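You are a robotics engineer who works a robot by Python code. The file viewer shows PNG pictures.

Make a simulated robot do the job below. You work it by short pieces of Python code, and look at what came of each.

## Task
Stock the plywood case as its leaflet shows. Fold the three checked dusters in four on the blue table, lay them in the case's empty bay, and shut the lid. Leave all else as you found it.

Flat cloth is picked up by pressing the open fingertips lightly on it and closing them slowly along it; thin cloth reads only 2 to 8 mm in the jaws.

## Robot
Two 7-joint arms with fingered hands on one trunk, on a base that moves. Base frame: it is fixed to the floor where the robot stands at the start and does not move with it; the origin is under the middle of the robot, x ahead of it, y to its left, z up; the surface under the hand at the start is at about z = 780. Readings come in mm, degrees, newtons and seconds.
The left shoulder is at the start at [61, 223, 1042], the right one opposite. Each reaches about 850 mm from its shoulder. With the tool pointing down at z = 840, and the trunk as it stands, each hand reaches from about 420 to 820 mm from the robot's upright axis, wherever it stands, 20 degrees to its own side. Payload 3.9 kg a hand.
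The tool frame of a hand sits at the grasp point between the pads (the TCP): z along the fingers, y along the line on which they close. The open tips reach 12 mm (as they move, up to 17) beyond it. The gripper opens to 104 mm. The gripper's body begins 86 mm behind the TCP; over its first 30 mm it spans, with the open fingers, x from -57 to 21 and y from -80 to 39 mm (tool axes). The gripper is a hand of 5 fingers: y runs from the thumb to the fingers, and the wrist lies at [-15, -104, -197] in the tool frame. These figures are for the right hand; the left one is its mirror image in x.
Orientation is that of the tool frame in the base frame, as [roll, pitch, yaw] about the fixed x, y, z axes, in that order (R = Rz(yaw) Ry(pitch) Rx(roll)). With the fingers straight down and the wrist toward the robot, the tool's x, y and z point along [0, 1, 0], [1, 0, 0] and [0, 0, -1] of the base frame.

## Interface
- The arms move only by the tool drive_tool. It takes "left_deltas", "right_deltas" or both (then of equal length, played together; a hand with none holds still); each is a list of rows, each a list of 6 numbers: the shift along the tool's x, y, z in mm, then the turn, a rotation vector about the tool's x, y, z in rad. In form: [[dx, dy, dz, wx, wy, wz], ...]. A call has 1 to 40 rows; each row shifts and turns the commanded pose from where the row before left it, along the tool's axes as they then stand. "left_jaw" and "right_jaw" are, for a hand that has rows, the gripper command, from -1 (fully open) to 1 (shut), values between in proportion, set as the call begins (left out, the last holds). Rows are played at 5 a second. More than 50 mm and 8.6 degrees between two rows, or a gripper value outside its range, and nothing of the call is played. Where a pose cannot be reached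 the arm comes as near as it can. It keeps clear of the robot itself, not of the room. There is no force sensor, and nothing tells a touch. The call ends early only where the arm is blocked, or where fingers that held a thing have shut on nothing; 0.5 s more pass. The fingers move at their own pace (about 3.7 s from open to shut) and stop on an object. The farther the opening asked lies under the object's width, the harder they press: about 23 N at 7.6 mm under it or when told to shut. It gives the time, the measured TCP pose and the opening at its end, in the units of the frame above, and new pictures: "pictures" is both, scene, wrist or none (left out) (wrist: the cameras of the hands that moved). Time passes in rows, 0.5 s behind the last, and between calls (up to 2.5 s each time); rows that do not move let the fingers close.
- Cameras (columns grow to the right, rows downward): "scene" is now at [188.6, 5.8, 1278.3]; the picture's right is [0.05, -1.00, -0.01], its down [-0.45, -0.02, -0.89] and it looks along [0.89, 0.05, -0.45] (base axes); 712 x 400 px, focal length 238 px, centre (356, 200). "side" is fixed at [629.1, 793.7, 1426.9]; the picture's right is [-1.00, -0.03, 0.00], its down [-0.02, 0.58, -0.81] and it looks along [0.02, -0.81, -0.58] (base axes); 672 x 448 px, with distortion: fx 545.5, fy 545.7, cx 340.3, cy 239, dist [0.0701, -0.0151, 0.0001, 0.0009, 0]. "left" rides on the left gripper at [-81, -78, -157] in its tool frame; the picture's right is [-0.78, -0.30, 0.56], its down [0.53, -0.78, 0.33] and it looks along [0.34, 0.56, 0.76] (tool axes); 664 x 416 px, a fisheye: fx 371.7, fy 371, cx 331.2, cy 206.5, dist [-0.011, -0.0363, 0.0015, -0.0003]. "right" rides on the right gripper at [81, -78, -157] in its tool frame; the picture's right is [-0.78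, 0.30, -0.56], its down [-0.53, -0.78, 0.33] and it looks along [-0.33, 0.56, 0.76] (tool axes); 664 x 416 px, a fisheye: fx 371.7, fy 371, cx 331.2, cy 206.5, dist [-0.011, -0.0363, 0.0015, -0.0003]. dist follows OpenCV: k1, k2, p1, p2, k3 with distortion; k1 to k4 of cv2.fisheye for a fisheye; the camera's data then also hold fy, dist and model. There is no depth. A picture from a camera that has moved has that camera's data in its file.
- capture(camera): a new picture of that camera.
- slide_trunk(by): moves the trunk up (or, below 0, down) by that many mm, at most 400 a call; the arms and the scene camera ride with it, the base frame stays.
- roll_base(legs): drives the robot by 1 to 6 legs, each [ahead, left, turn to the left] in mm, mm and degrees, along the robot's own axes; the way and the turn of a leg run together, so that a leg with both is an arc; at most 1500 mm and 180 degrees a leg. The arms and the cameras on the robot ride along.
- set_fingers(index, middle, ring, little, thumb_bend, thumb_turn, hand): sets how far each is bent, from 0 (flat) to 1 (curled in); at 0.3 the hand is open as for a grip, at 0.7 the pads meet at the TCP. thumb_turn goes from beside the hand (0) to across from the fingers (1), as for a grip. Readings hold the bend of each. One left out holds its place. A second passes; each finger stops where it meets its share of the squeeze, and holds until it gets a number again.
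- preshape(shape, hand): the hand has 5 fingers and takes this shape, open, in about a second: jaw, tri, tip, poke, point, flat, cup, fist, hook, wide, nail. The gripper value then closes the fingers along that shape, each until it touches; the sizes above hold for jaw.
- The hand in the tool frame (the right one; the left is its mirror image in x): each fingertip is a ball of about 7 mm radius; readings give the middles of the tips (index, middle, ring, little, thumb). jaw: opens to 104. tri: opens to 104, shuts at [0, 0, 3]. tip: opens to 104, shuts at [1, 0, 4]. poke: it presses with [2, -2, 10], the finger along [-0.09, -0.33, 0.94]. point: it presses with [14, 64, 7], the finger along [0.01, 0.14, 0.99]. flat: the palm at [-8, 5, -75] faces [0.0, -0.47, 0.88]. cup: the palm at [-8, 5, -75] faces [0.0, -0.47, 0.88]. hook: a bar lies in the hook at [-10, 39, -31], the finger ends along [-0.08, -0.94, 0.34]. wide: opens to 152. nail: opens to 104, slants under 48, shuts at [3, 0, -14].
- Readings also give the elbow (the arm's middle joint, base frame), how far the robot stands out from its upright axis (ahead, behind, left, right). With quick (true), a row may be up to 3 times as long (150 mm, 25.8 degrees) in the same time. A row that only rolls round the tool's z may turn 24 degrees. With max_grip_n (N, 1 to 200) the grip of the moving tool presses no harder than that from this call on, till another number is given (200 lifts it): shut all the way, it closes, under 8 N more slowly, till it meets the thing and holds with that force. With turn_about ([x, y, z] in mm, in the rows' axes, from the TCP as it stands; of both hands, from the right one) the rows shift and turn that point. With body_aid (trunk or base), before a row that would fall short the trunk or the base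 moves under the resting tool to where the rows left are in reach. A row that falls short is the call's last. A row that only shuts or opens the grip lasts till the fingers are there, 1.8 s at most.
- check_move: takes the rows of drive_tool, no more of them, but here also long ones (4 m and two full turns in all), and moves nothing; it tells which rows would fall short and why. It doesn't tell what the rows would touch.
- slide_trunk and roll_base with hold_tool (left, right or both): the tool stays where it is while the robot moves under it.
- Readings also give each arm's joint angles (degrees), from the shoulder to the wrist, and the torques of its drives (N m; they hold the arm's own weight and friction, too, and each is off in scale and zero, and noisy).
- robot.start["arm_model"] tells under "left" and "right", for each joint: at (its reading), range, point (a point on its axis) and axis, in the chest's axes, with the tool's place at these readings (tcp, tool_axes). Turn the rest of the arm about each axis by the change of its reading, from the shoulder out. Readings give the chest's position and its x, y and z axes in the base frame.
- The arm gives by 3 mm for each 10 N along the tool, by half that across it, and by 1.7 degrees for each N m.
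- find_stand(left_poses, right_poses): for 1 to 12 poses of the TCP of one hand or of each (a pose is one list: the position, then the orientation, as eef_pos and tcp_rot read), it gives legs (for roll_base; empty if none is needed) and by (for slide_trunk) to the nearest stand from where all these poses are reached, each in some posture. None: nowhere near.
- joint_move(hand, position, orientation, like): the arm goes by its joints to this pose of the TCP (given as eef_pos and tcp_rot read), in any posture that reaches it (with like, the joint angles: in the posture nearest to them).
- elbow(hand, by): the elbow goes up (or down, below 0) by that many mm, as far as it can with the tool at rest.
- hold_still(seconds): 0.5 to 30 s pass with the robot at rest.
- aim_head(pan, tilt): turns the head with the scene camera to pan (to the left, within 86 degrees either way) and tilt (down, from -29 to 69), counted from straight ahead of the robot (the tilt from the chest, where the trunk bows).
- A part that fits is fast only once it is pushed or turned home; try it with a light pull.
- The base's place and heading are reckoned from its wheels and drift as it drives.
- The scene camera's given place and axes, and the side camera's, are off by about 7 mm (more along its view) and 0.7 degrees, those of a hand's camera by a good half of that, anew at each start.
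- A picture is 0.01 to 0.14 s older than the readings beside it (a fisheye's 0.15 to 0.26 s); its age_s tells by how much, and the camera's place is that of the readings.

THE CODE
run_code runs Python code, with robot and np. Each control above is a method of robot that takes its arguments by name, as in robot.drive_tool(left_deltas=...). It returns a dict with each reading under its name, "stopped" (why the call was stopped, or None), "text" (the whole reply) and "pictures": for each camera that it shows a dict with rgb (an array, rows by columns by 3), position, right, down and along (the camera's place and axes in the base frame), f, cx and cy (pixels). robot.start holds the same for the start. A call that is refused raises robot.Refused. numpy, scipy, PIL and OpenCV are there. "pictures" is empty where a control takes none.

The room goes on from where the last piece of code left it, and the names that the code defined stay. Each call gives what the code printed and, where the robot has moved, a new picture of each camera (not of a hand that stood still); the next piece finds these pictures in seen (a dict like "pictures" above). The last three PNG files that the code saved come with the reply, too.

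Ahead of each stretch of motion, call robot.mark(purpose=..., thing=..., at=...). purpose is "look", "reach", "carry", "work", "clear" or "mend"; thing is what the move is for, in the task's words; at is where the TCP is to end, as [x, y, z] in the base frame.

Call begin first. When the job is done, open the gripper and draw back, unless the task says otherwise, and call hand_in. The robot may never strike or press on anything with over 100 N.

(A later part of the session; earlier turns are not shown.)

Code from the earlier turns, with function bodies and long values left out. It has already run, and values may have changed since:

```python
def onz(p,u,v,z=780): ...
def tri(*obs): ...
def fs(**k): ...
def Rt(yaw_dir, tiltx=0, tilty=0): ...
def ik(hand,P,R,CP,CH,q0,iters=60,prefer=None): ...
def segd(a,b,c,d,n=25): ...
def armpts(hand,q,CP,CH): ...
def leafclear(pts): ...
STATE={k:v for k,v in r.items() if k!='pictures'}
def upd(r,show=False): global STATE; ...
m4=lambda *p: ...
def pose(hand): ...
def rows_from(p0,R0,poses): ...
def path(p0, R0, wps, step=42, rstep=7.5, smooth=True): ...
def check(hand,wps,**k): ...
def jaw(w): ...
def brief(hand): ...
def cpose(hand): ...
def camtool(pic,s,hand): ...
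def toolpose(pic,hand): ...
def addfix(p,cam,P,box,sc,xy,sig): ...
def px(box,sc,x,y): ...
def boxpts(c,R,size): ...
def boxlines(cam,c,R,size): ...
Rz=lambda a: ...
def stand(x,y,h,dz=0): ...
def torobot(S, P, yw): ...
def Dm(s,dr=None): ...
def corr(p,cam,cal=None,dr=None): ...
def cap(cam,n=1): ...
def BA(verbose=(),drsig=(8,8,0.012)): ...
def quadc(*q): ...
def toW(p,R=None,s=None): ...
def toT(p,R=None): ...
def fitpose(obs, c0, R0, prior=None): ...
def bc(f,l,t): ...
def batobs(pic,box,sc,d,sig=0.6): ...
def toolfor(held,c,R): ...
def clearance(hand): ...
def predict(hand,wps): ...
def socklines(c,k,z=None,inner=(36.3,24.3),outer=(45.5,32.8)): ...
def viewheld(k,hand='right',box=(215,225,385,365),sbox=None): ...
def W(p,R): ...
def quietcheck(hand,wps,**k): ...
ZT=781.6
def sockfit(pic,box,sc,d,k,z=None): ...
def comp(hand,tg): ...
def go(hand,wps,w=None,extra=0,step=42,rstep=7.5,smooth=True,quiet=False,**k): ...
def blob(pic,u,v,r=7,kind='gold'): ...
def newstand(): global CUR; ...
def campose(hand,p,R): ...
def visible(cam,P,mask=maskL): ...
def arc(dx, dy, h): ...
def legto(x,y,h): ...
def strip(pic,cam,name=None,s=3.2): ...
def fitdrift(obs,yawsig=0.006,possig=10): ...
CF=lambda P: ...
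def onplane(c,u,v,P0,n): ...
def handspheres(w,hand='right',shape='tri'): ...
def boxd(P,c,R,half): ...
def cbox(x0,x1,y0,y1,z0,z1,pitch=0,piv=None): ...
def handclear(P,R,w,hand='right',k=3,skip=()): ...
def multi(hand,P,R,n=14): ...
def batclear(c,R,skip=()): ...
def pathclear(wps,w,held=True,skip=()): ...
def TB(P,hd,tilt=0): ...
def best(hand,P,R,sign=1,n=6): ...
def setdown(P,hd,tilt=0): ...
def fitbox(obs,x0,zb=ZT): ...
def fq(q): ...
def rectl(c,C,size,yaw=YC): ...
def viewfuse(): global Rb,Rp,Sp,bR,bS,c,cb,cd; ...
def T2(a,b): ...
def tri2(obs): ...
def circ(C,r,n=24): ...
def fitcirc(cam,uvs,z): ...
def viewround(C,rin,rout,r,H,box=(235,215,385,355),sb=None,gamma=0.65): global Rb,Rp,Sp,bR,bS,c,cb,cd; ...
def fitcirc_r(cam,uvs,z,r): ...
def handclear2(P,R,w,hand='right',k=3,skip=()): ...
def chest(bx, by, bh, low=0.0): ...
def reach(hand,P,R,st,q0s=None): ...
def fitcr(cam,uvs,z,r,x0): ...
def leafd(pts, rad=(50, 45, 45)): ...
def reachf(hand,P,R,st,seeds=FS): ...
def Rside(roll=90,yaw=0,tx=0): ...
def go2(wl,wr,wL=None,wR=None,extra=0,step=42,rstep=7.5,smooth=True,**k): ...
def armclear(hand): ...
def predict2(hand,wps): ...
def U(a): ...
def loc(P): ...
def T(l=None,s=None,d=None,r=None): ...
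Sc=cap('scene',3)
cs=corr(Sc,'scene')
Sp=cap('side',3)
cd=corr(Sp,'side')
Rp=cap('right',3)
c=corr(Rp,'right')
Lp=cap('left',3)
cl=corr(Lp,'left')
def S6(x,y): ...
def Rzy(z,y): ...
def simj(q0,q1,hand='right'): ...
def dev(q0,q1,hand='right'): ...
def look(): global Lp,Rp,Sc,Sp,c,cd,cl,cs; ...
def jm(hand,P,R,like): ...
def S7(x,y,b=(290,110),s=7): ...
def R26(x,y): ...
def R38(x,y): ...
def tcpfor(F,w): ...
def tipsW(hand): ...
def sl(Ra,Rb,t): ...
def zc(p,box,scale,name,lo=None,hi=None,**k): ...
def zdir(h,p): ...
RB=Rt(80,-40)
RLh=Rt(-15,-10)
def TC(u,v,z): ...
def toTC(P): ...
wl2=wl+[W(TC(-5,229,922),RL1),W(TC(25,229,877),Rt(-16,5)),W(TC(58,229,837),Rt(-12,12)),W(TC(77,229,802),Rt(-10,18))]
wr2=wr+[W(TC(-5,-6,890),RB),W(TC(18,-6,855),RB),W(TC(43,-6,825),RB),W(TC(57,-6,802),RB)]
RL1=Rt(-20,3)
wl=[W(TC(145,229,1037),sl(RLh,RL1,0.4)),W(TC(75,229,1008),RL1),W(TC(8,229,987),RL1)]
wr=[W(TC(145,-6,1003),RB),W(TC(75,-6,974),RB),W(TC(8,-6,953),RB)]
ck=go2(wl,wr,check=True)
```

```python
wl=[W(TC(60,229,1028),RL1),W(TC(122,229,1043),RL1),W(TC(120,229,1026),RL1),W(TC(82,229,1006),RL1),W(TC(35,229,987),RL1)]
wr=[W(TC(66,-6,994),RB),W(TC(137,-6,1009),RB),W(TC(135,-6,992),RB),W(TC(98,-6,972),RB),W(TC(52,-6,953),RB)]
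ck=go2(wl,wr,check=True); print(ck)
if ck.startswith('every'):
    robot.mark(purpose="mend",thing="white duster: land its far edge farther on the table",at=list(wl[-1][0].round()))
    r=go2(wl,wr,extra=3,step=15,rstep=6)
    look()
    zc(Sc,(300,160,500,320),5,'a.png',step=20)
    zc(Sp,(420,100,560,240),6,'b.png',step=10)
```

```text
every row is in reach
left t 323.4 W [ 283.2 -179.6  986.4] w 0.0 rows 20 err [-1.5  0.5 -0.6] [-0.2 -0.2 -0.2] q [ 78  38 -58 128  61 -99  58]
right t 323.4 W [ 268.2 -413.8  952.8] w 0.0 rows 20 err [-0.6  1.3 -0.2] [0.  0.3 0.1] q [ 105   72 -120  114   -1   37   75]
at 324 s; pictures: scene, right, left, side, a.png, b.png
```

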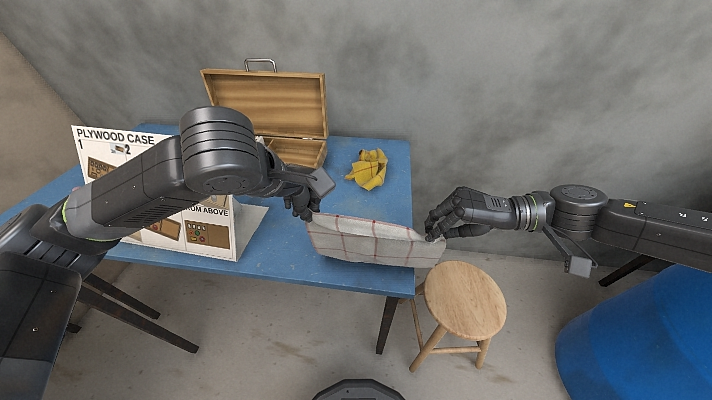

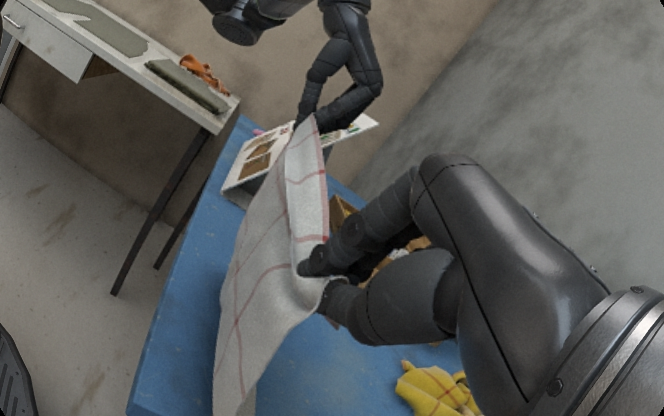

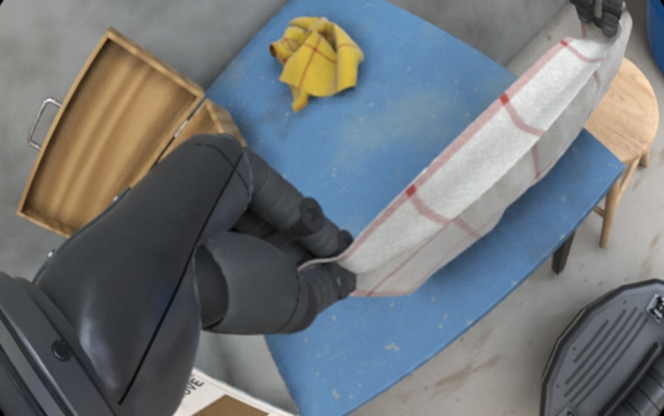

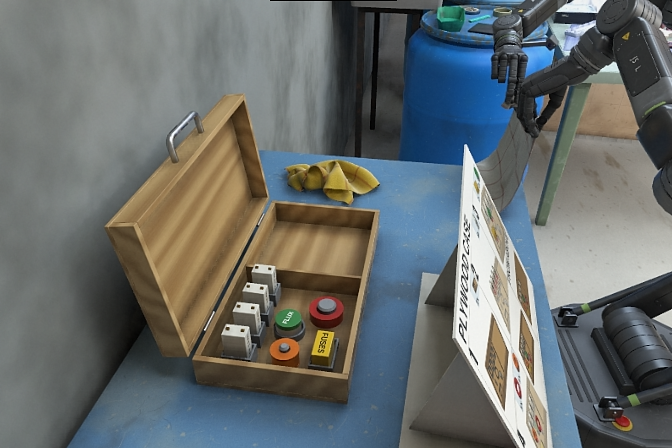

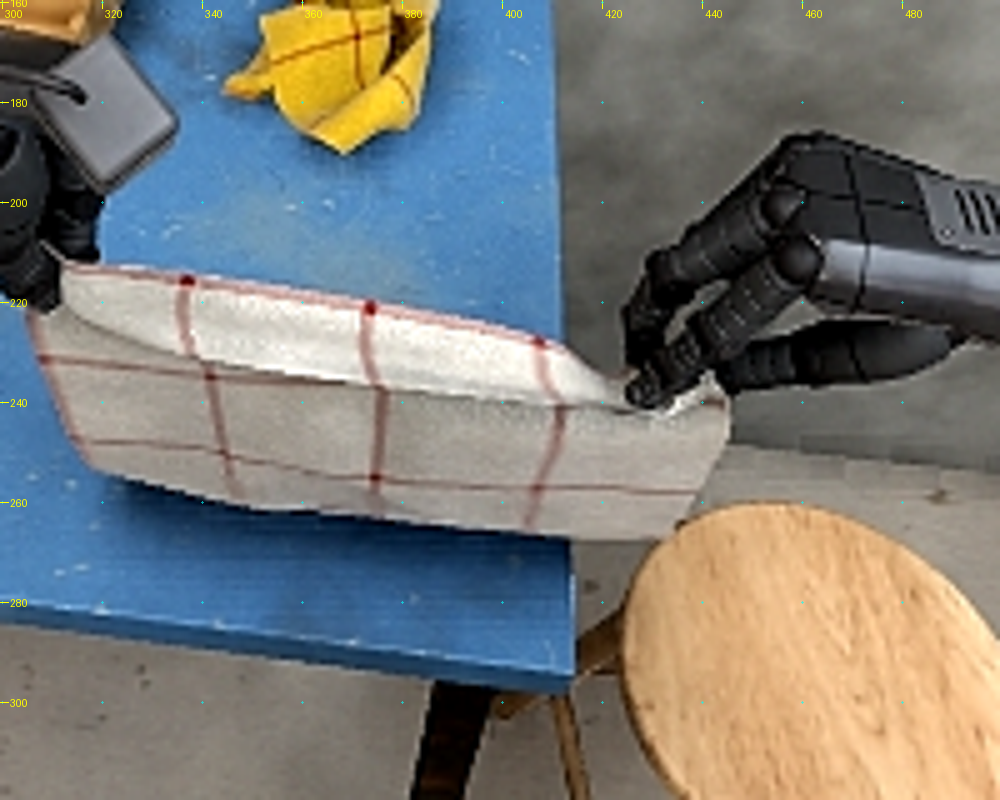

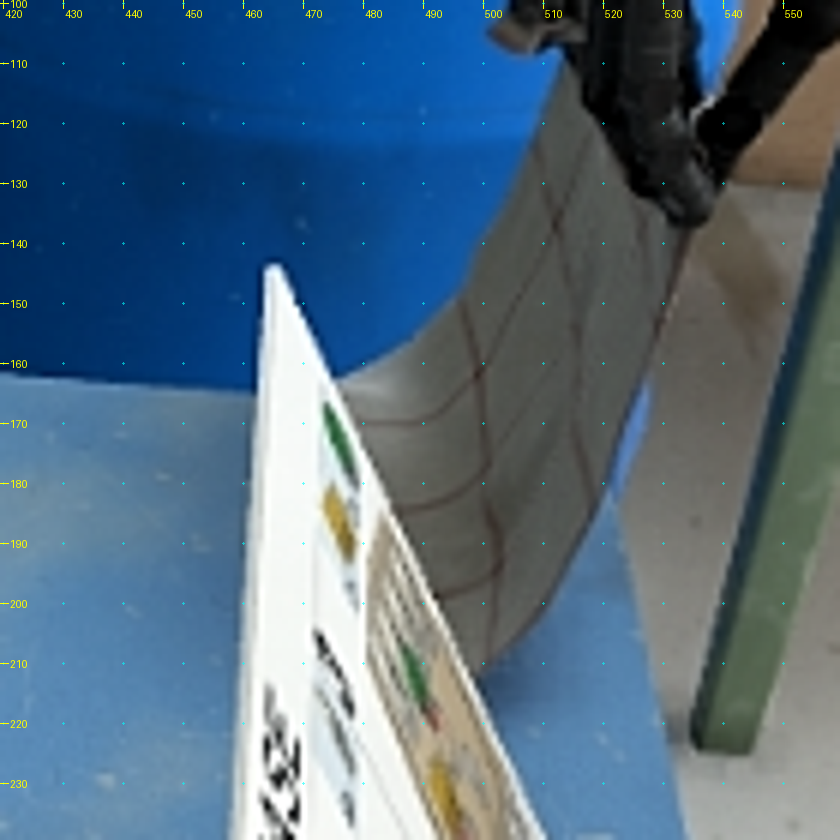

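```python
wl=[W(TC(18,227,950),RL1),W(TC(8,224,912),RL1)]
wr=[W(TC(32,-8,917),RB),W(TC(17,-11,882),RB)]
ck=go2(wl,wr,check=True); print(ck)
if ck.startswith('every'):
    robot.mark(purpose="work",thing="white duster: lay its lower half flat",at=list(wl[-1][0].round()))
    r=go2(wl,wr,extra=2,step=18,rstep=6)
    look()
    zc(Sc,(290,200,490,330),5,'a.png',step=10)
    zc(Lp,(300,0,664,360),2.8,'b.png',step=20)
    zc(Rp,(140,100,440,416),3.2,'c.png',step=20)
```

```text
every row is in reach
left t 325.0 W [ 254.7 -181.2  911.8] w 0.0 rows 7 err [-2.6  0.  -0.2] [-0.2 -0.2 -0.2] q [ 69  41 -66 135  49 -94  63]
right t 325.0 W [ 232.  -414.2  883. ] w 0.0 rows 7 err [-1.4  1.   1. ] [ 0.   0.4 -0. ] q [  94   73 -122  116    4   34   59]
at 326 s; pictures: scene, right, left, side, a.png, b.png, c.png
```

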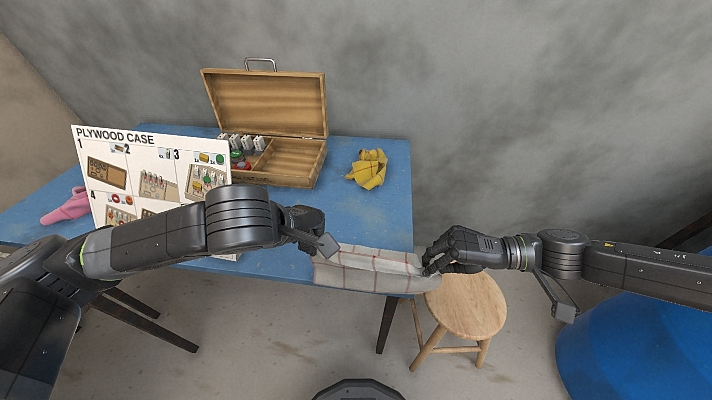

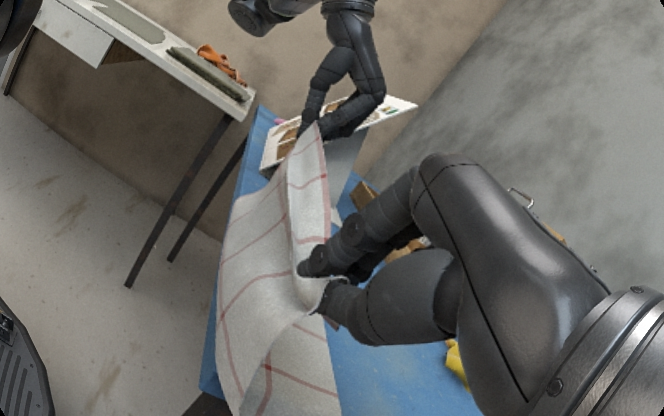

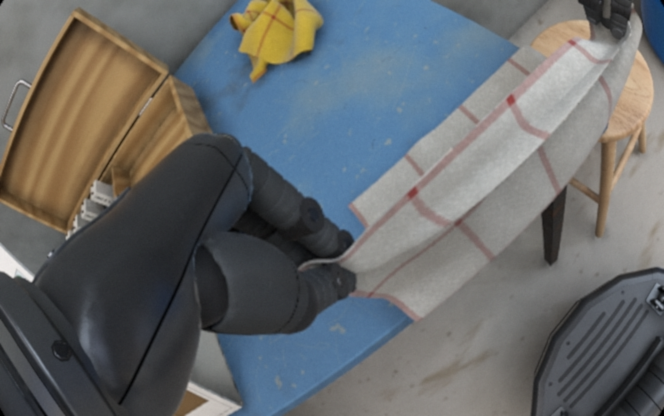

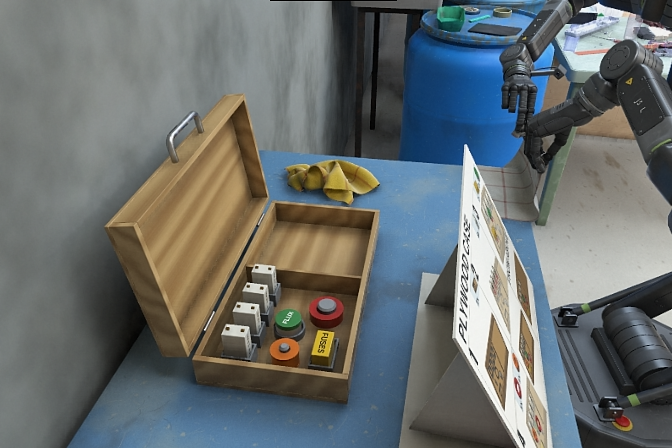

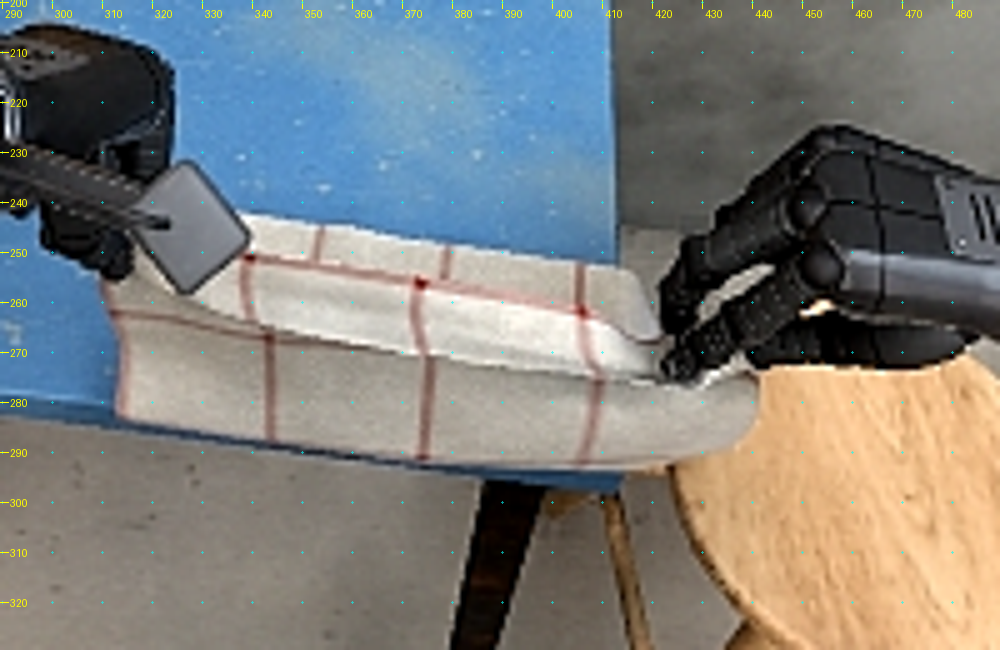

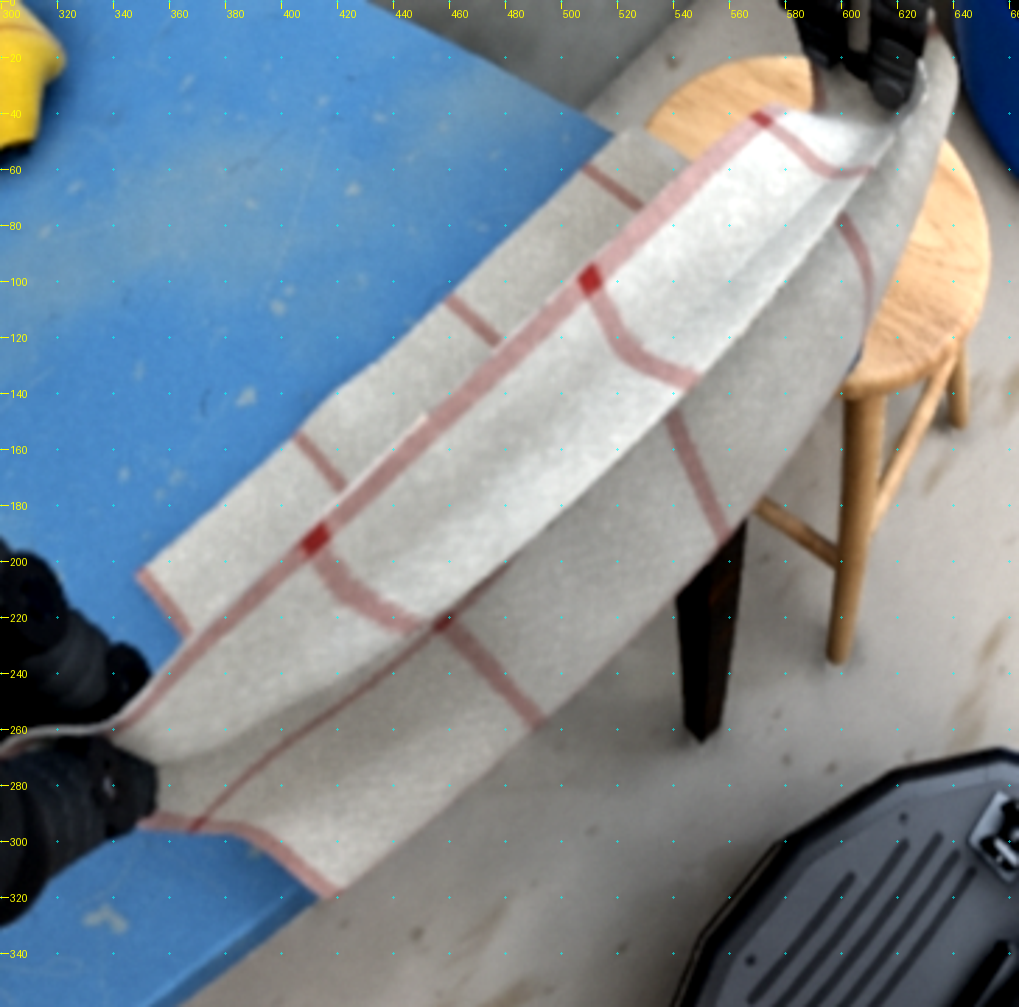

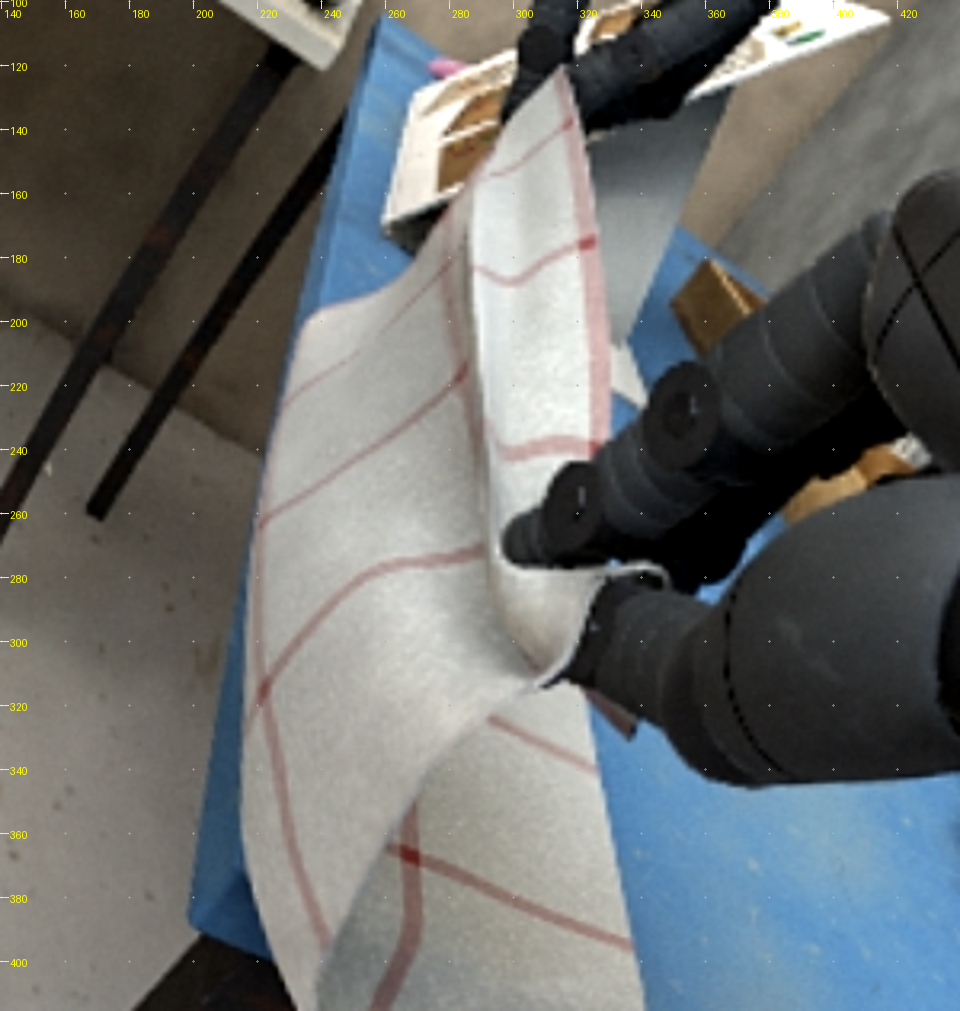

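```python
G={'D':[(cl,349,204)],'14':[(cl,405,154),(cs,353.7,244.7),(c,326,340)],'24':[(cl,459,104.5),(cs,379,248.5),(c,337,395)],'34':[(cl,508.5,58.5),(cs,405.7,252)]}
for k,v in G.items(): print(k,[toTC(onz(*o,ZT+2)).round(1) for o in v])
print(toTC(tri((cl,405,154),(cs,353.7,244.7))[0]),toTC(tri((cl,459,104.5),(cs,379,248.5))[0]))
print('r a',toTC(onz(c,326,340,ZT+2)),toTC(onz(c,337,395,ZT+2)),toTC(onz(c,267,366,ZT+2)))
G={'e1':[(cl,412,192.5),(cs,339,251),(c,317,138)],'e2':[(cl,510,99),(cs,373.7,256),(c,323,175.5)],'e3':[(cl,572,42),(cs,406,262),(c,327,239)]}
for k,v in G.items():
    P,e=tri(*v); print(k,toTC(P).round(1),np.abs(e).max())
print('TCP L',toTC(toW(pose('left')[0])).round(1),'R',toTC(toW(pose('right')[0])).round(1))
```

```text
D [array([119.4, 226.1, 783.6])]
14 [array([115.8, 155.9, 783.6]), array([113.4, 158. , 783.6]), array([109.2,  85.1, 783.6])]
24 [array([113. ,  87.3, 783.6]), array([110.3,  89.5, 783.6]), array([108.1,  16.8, 783.6])]
34 [array([110.3,  17.9, 783.6]), array([108.8,  19.2, 783.6])]
[102.75074282 156.17199482 801.8       ] [106.13533781  89.69610057 792.2       ]
r a [109.18316504  85.07483997 783.6       ] [108.11790875  16.760246   783.6       ] [ 41.59241389  19.48282762 783.6       ]
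e1 [  6.8 169.2 920.8] 3.3
e2 [ 12.3 100.4 907.8] 2.4
e3 [ 18.7  33.8 888.6] 1.3
TCP L [  5.5 223.6 911.8] R [ 15.4 -10.3 883. ]
at 326 s; pictures: none, as the robot has not moved
```

```python
wl=[W(TC(32,220,876),Rt(-17,8)),W(TC(60,216,838),Rt(-13,14)),W(TC(80,213,806),Rt(-10,18))]
wr=[W(TC(30,-15,853),RB),W(TC(46,-19,826),RB),W(TC(57,-22,802),RB)]
ck=go2(wl,wr,check=True); print(ck)
if ck.startswith('every'):
    robot.mark(purpose="work",thing="white duster: first fold",at=list(wl[-1][0].round()))
    r=go2(wl,wr,extra=2,step=18,rstep=6)
    look()
    zc(Sc,(290,200,490,330),5,'a.png',step=10)
    zc(Lp,(300,0,664,416),2.6,'b.png',step=20)
    zc(Rp,(80,100,400,416),3.2,'c.png',step=20)
```

```text
every row is in reach
left t 327.7 W [ 324.6 -202.3  806.1] w 0.0 rows 10 err [-2.5 -0.2  0.1] [ 0.2 -0.2  0.2] q [ 65  29 -72 104  50 -89  58]
right t 327.7 W [ 270.4 -430.2  802.6] w 0.0 rows 10 err [-1.1  1.4  0.6] [ 0.1  0.4 -0. ] q [  80   64 -117   98   11   42   47]
at 328 s; pictures: scene, right, left, side, a.png, b.png, c.png
```

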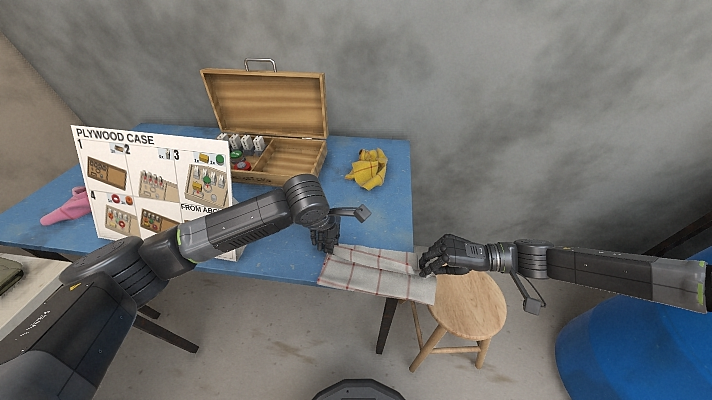

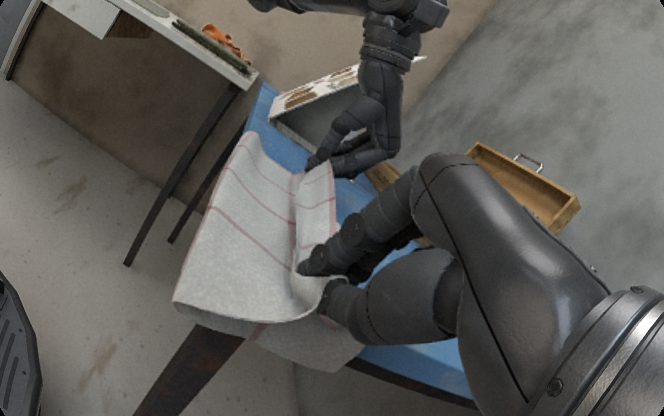

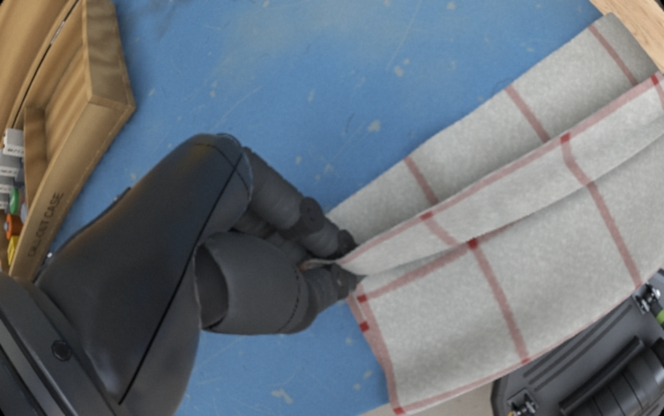

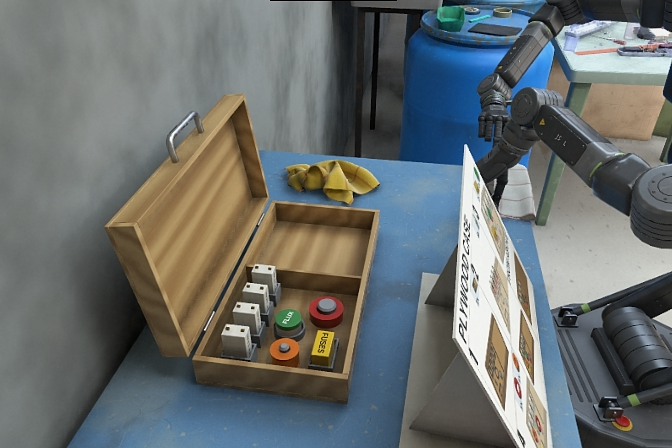

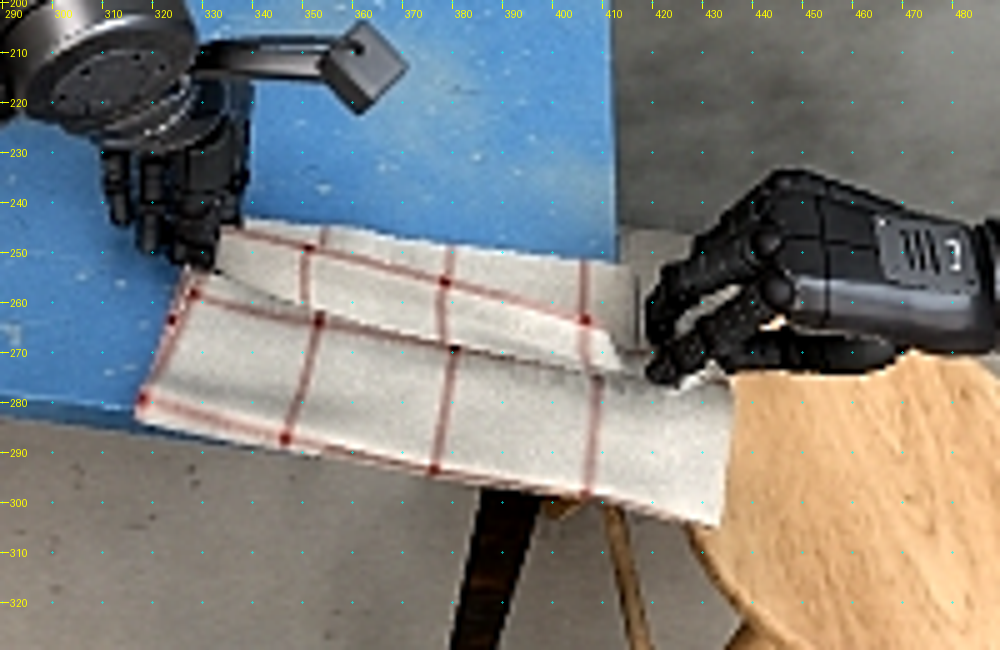

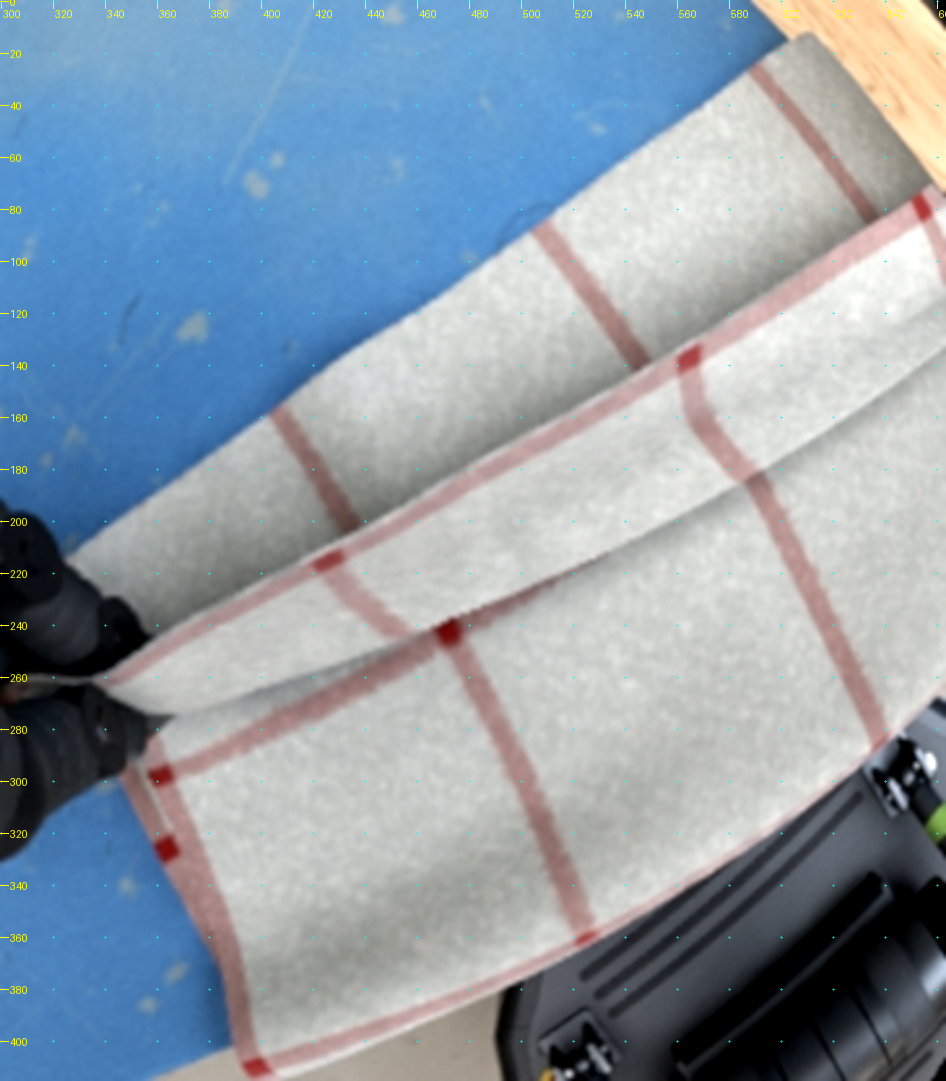

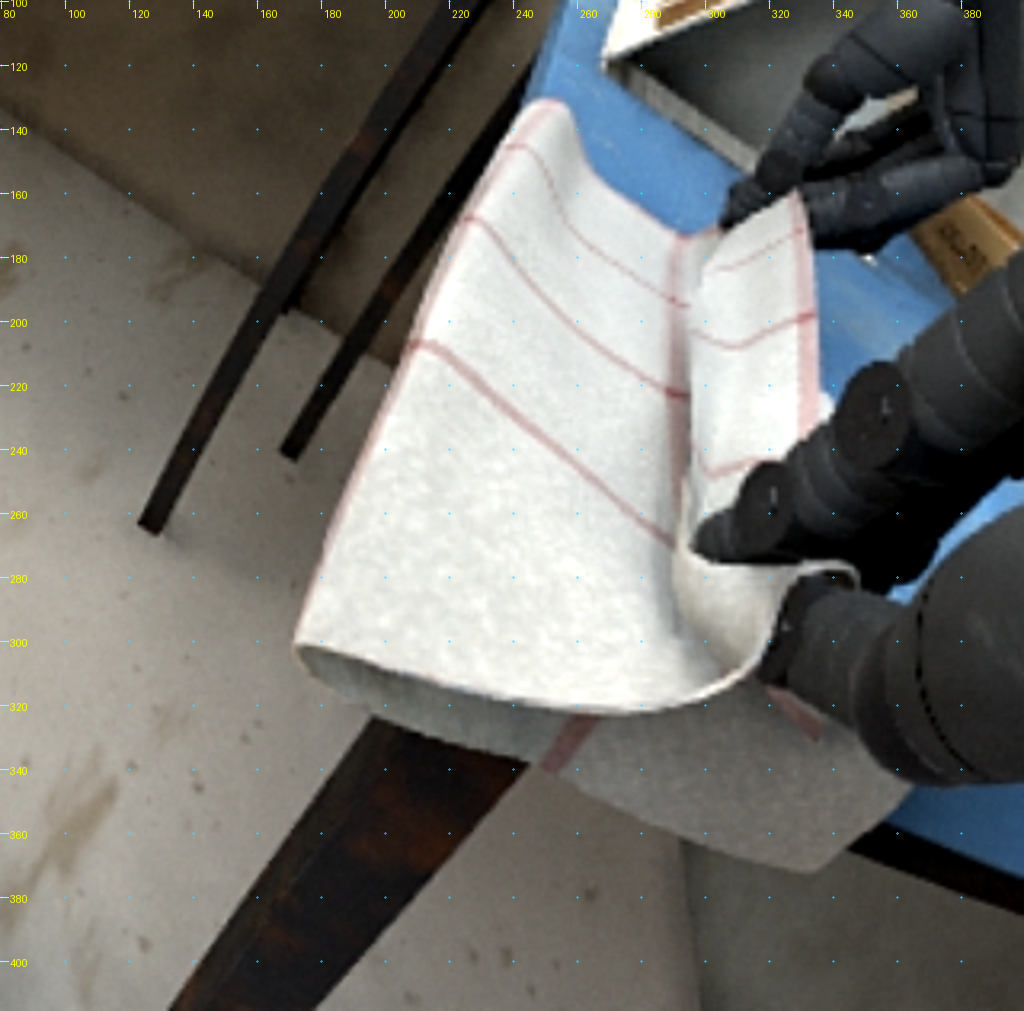

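```python
G={'l1':[(cl,361.5,297.5),(cs,328.5,258),(c,292,174)],'l3':[(cl,363.5,326),(cs,324,263.5)],'l2':[(cl,398.5,409.5),(cs,318.3,279.3)],
'11':[(cl,472,242.5),(cs,353.5,264),(c,291,194)],'12':[(cl,525,359.5),(cs,346.7,287.3)],'21':[(cs,380.5,269.3),(c,291.5,222.5)],'31':[(cs,409.5,275),(c,291,271)],'32':[(cs,406.7,298),(c,210,207)],
'e1':[(cl,426,215),(cs,351.3,249),(c,329.5,172)],'e2':[(cl,564.5,136.5),(cs,378.7,256),(c,332,198)],'e3':[(cl,654,79),(cs,406.7,263.7)]}
for k,v in G.items():
    P,e=tri(*v); print(k,toTC(P).round(1),np.abs(e).max())
print([toTC(onz(cl,*p_,ZT+2)).round(1) for p_ in [(406,157),(507,87),(590,25),(363.5,326)]])
```

```text
l1 [ 64.  216.9 784.6] 1.3
l3 [ 50.2 225.7 781.2] 0.2
l2 [1.000e-01 2.263e+02 7.961e+02] 0.1
11 [ 57.6 150.4 783.1] 0.8
12 [ -8.2 156.4 791.1] 0.8
21 [ 52.2  81.6 783.6] 0.8
31 [ 47.1  10.1 782.5] 1.3
32 [-13.3  18.4 787.6] 0.0
e1 [ 77.1 157.9 820.8] 2.1
e2 [ 69.5  88.8 816.6] 3.1
e3 [ 63.4  19.6 806.4] 2.0
[array([115. , 154.2, 783.6]), array([112.8,  86.5, 783.6]), array([112.7,  15.6, 783.6]), array([ 50.2, 224.7, 783.6])]
at 328 s; pictures: none, as the robot has not moved
```

```python
RL2=Rt(-10,18)
wl=[W(TC(69,216,816),RL2),W(TC(63,219,806),RL2)]
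wr=[W(TC(53,-19,806),RB),W(TC(51,-16,802),RB)]
robot.mark(purpose="work",thing="white duster: line up the edges of the first fold",at=list(wl[-1][0].round()))
r=go2(wl,wr,extra=1,step=10,smooth=False)
look()
zc(Lp,(300,0,664,416),2.6,'b.png',step=20)
```

```text
left t 328.8 W [ 309.1 -193.6  806.3] w 0.0 rows 4 err [-2.   0.2  0.3] [ 0.2 -0.   0.2] q [ 64  31 -71 108  49 -90  60]
right t 328.8 W [ 265.8 -424.8  801.8] w 0.0 rows 4 err [-0.7  0.  -0.2] [ 0.1  0.3 -0. ] q [  80   64 -117  100   11   41   46]
at 329 s; pictures: scene, right, left, side, b.png
```

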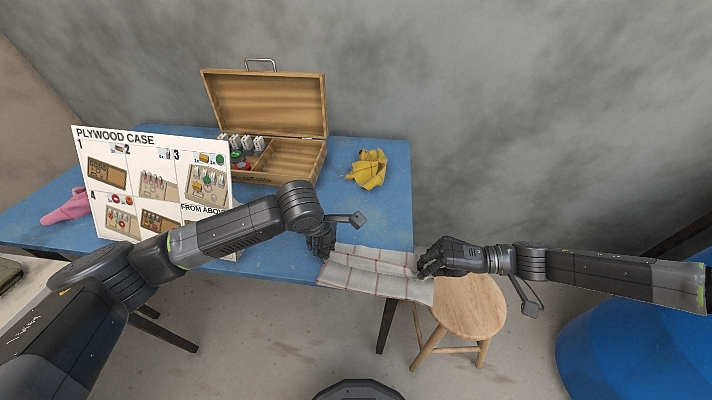

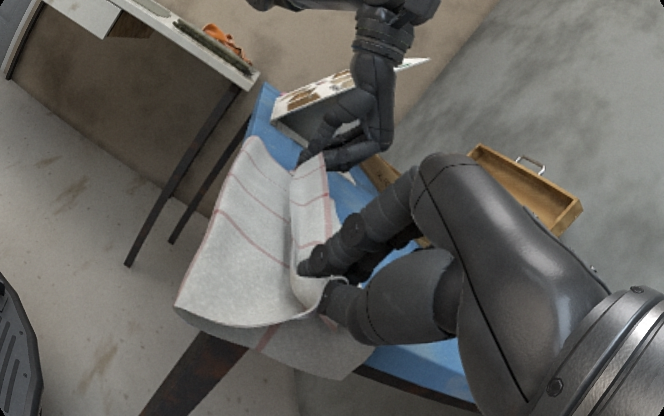

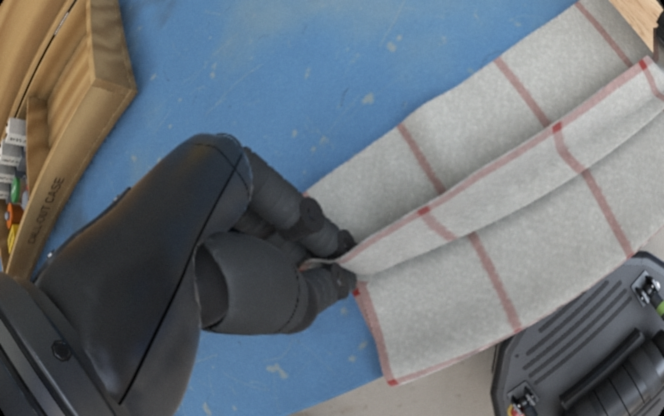

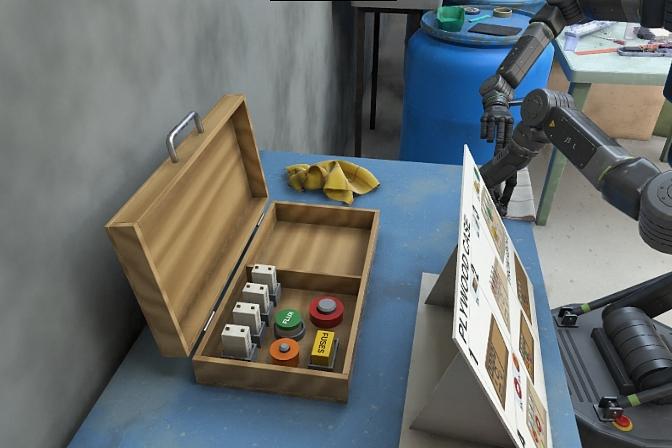

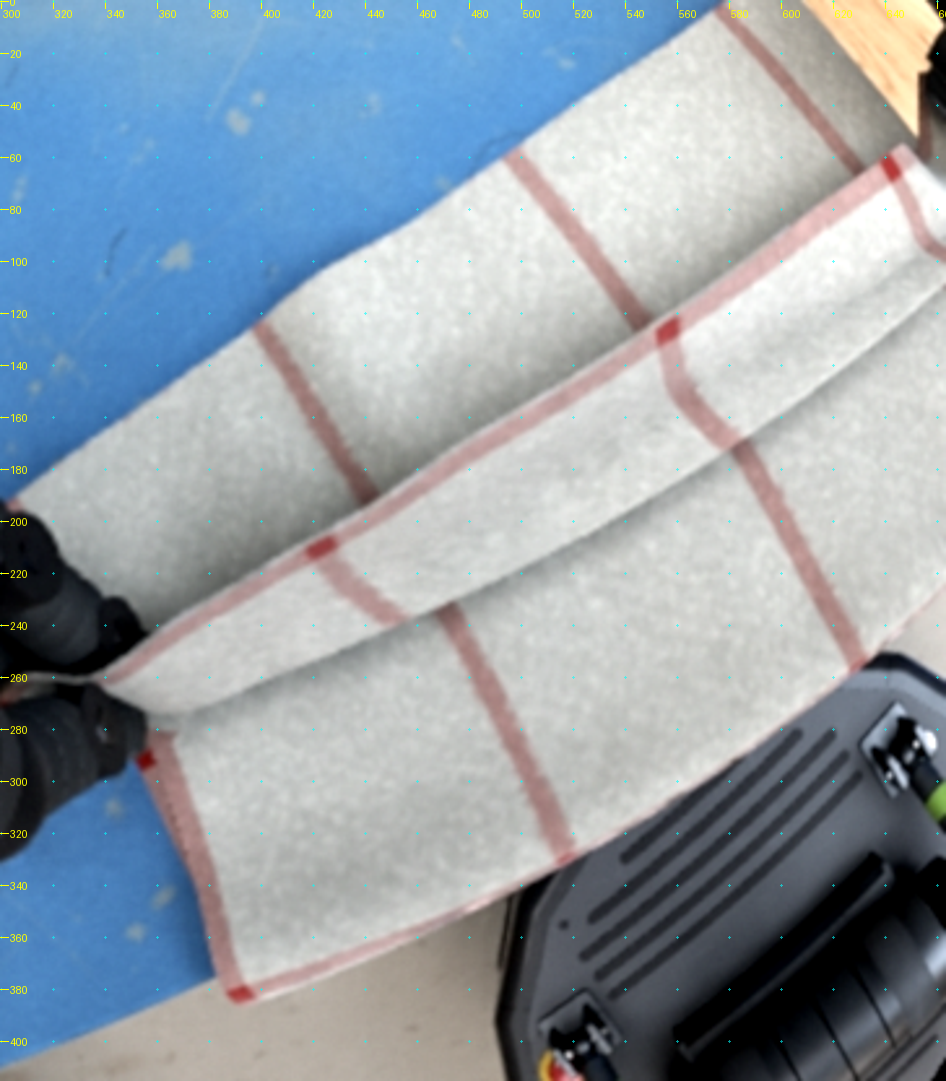

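```python
wl=[W(TC(68,250,822),RL2)+(16,),W(TC(70,290,890),Rt(-14,12)),W(TC(70,320,950),Rt(-20,5))]
RS2=Rt(82,-55)
wr=[W(TC(51,-50,800),RB)+(16,),W(TC(48,-90,795),Rt(81,-47)),W(TC(45,-120,790),RS2)]
print(go2(wl,wr,check=True)); predict2('left',wl); predict2('right',wr)
robot.mark(purpose="clear",thing="white duster: let go after the first fold",at=list(wl[-1][0].round()))
r=upd(robot.drive_tool(left_deltas=[[0.]*6]*2,right_deltas=[[0.]*6]*2,left_jaw=jaw(24),right_jaw=jaw(24)))
print(STATE['left_grip_width'],STATE['right_grip_width'])
r=go2(wl,wr,extra=2)
look()
zc(Sc,(290,200,490,330),5,'a.png',step=10)
zc(Rp,(80,60,400,380),3.2,'c.png',step=20)
```

```text
every row is in reach
left ok True arm-leaf 141 margin 24 hand ('leaf', 86.4) q [ 73.  51. -58. 120.  64. -85.  41.]
right ok True arm-leaf 586 margin 29 hand ('front', 411.0) q [  68.   65. -115.   78.   18.   76.   37.]
26.4 24.0
left t 332.7 W [330.6 -93.4 950.2] w 26.4 rows 8 err [-1.5  1.4  0.2] [-0.2 -0.2  0.1] q [ 73  52 -58 121  64 -85  41]
right t 332.7 W [ 245.9 -526.4  790.8] w 24.0 rows 8 err [-0.1  0.5  0.8] [-0.2  0.2 -0. ] q [  69   65 -117   78   19   77   36]
at 333 s; pictures: scene, right, left, side, a.png, c.png
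```

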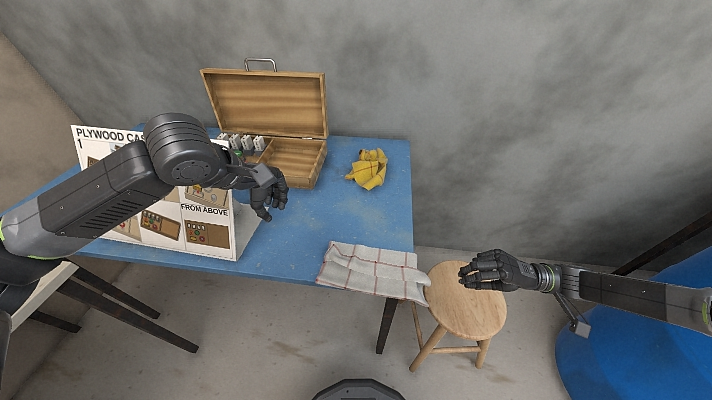

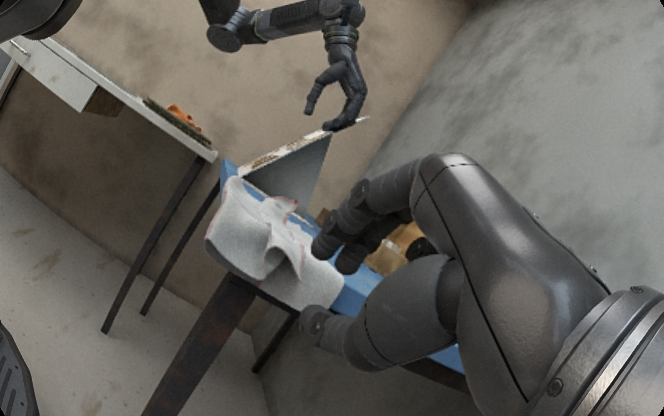

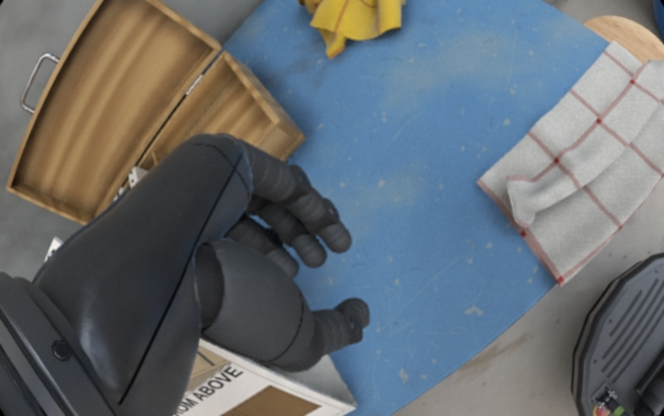

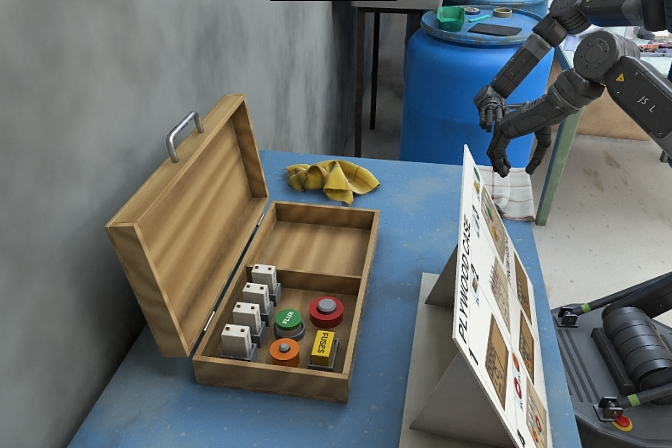

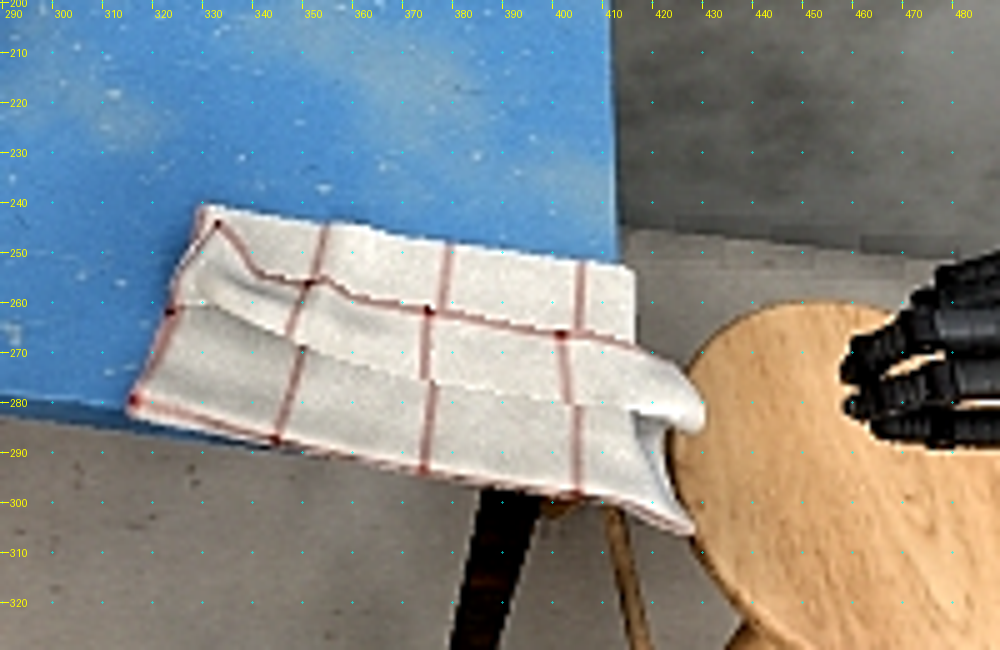

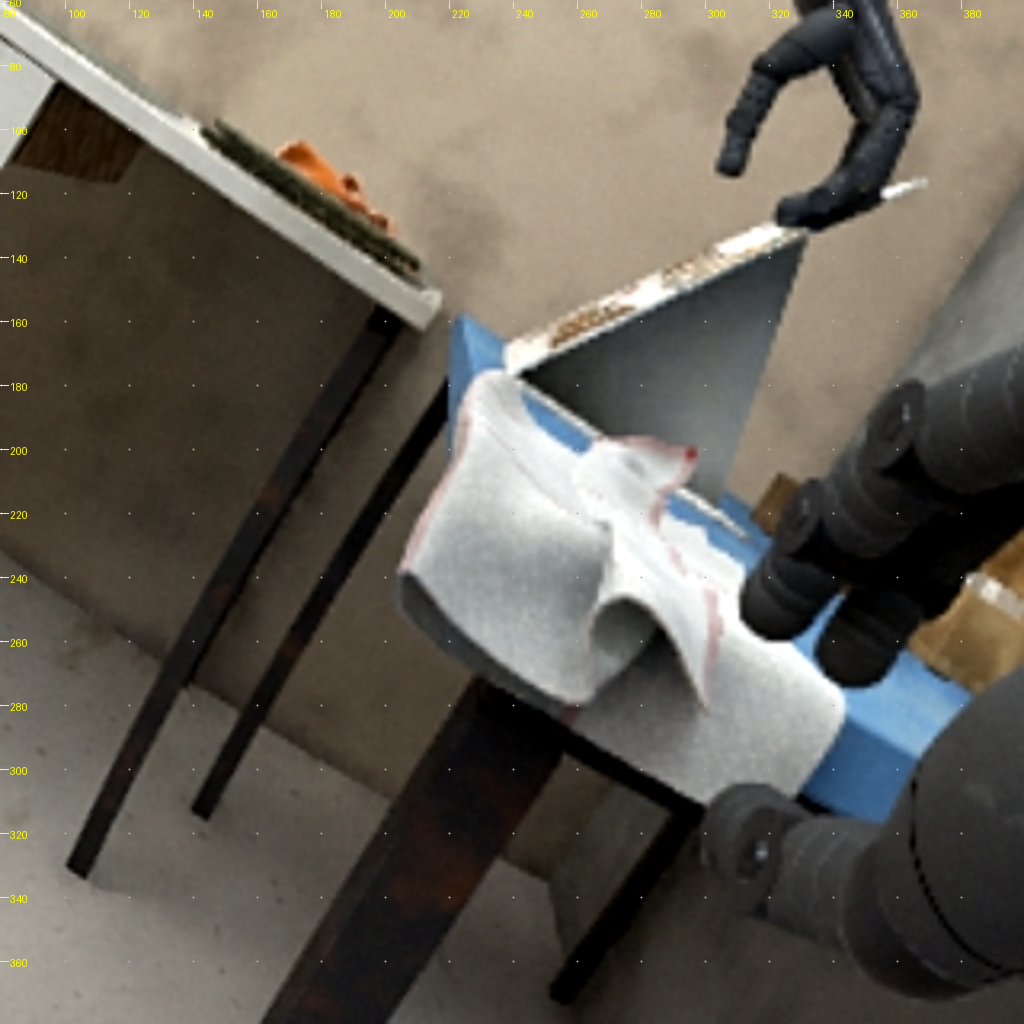

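```python
look()
zc(Lp,(460,120,600,300),6,'a.png',step=10)
zc(Rp,(190,170,350,320),6.5,'c.png',step=10)
zc(Sc,(310,230,440,315),8,'b.png',step=10)
```

```text
at 333 s; pictures: a.png, c.png, b.png
```

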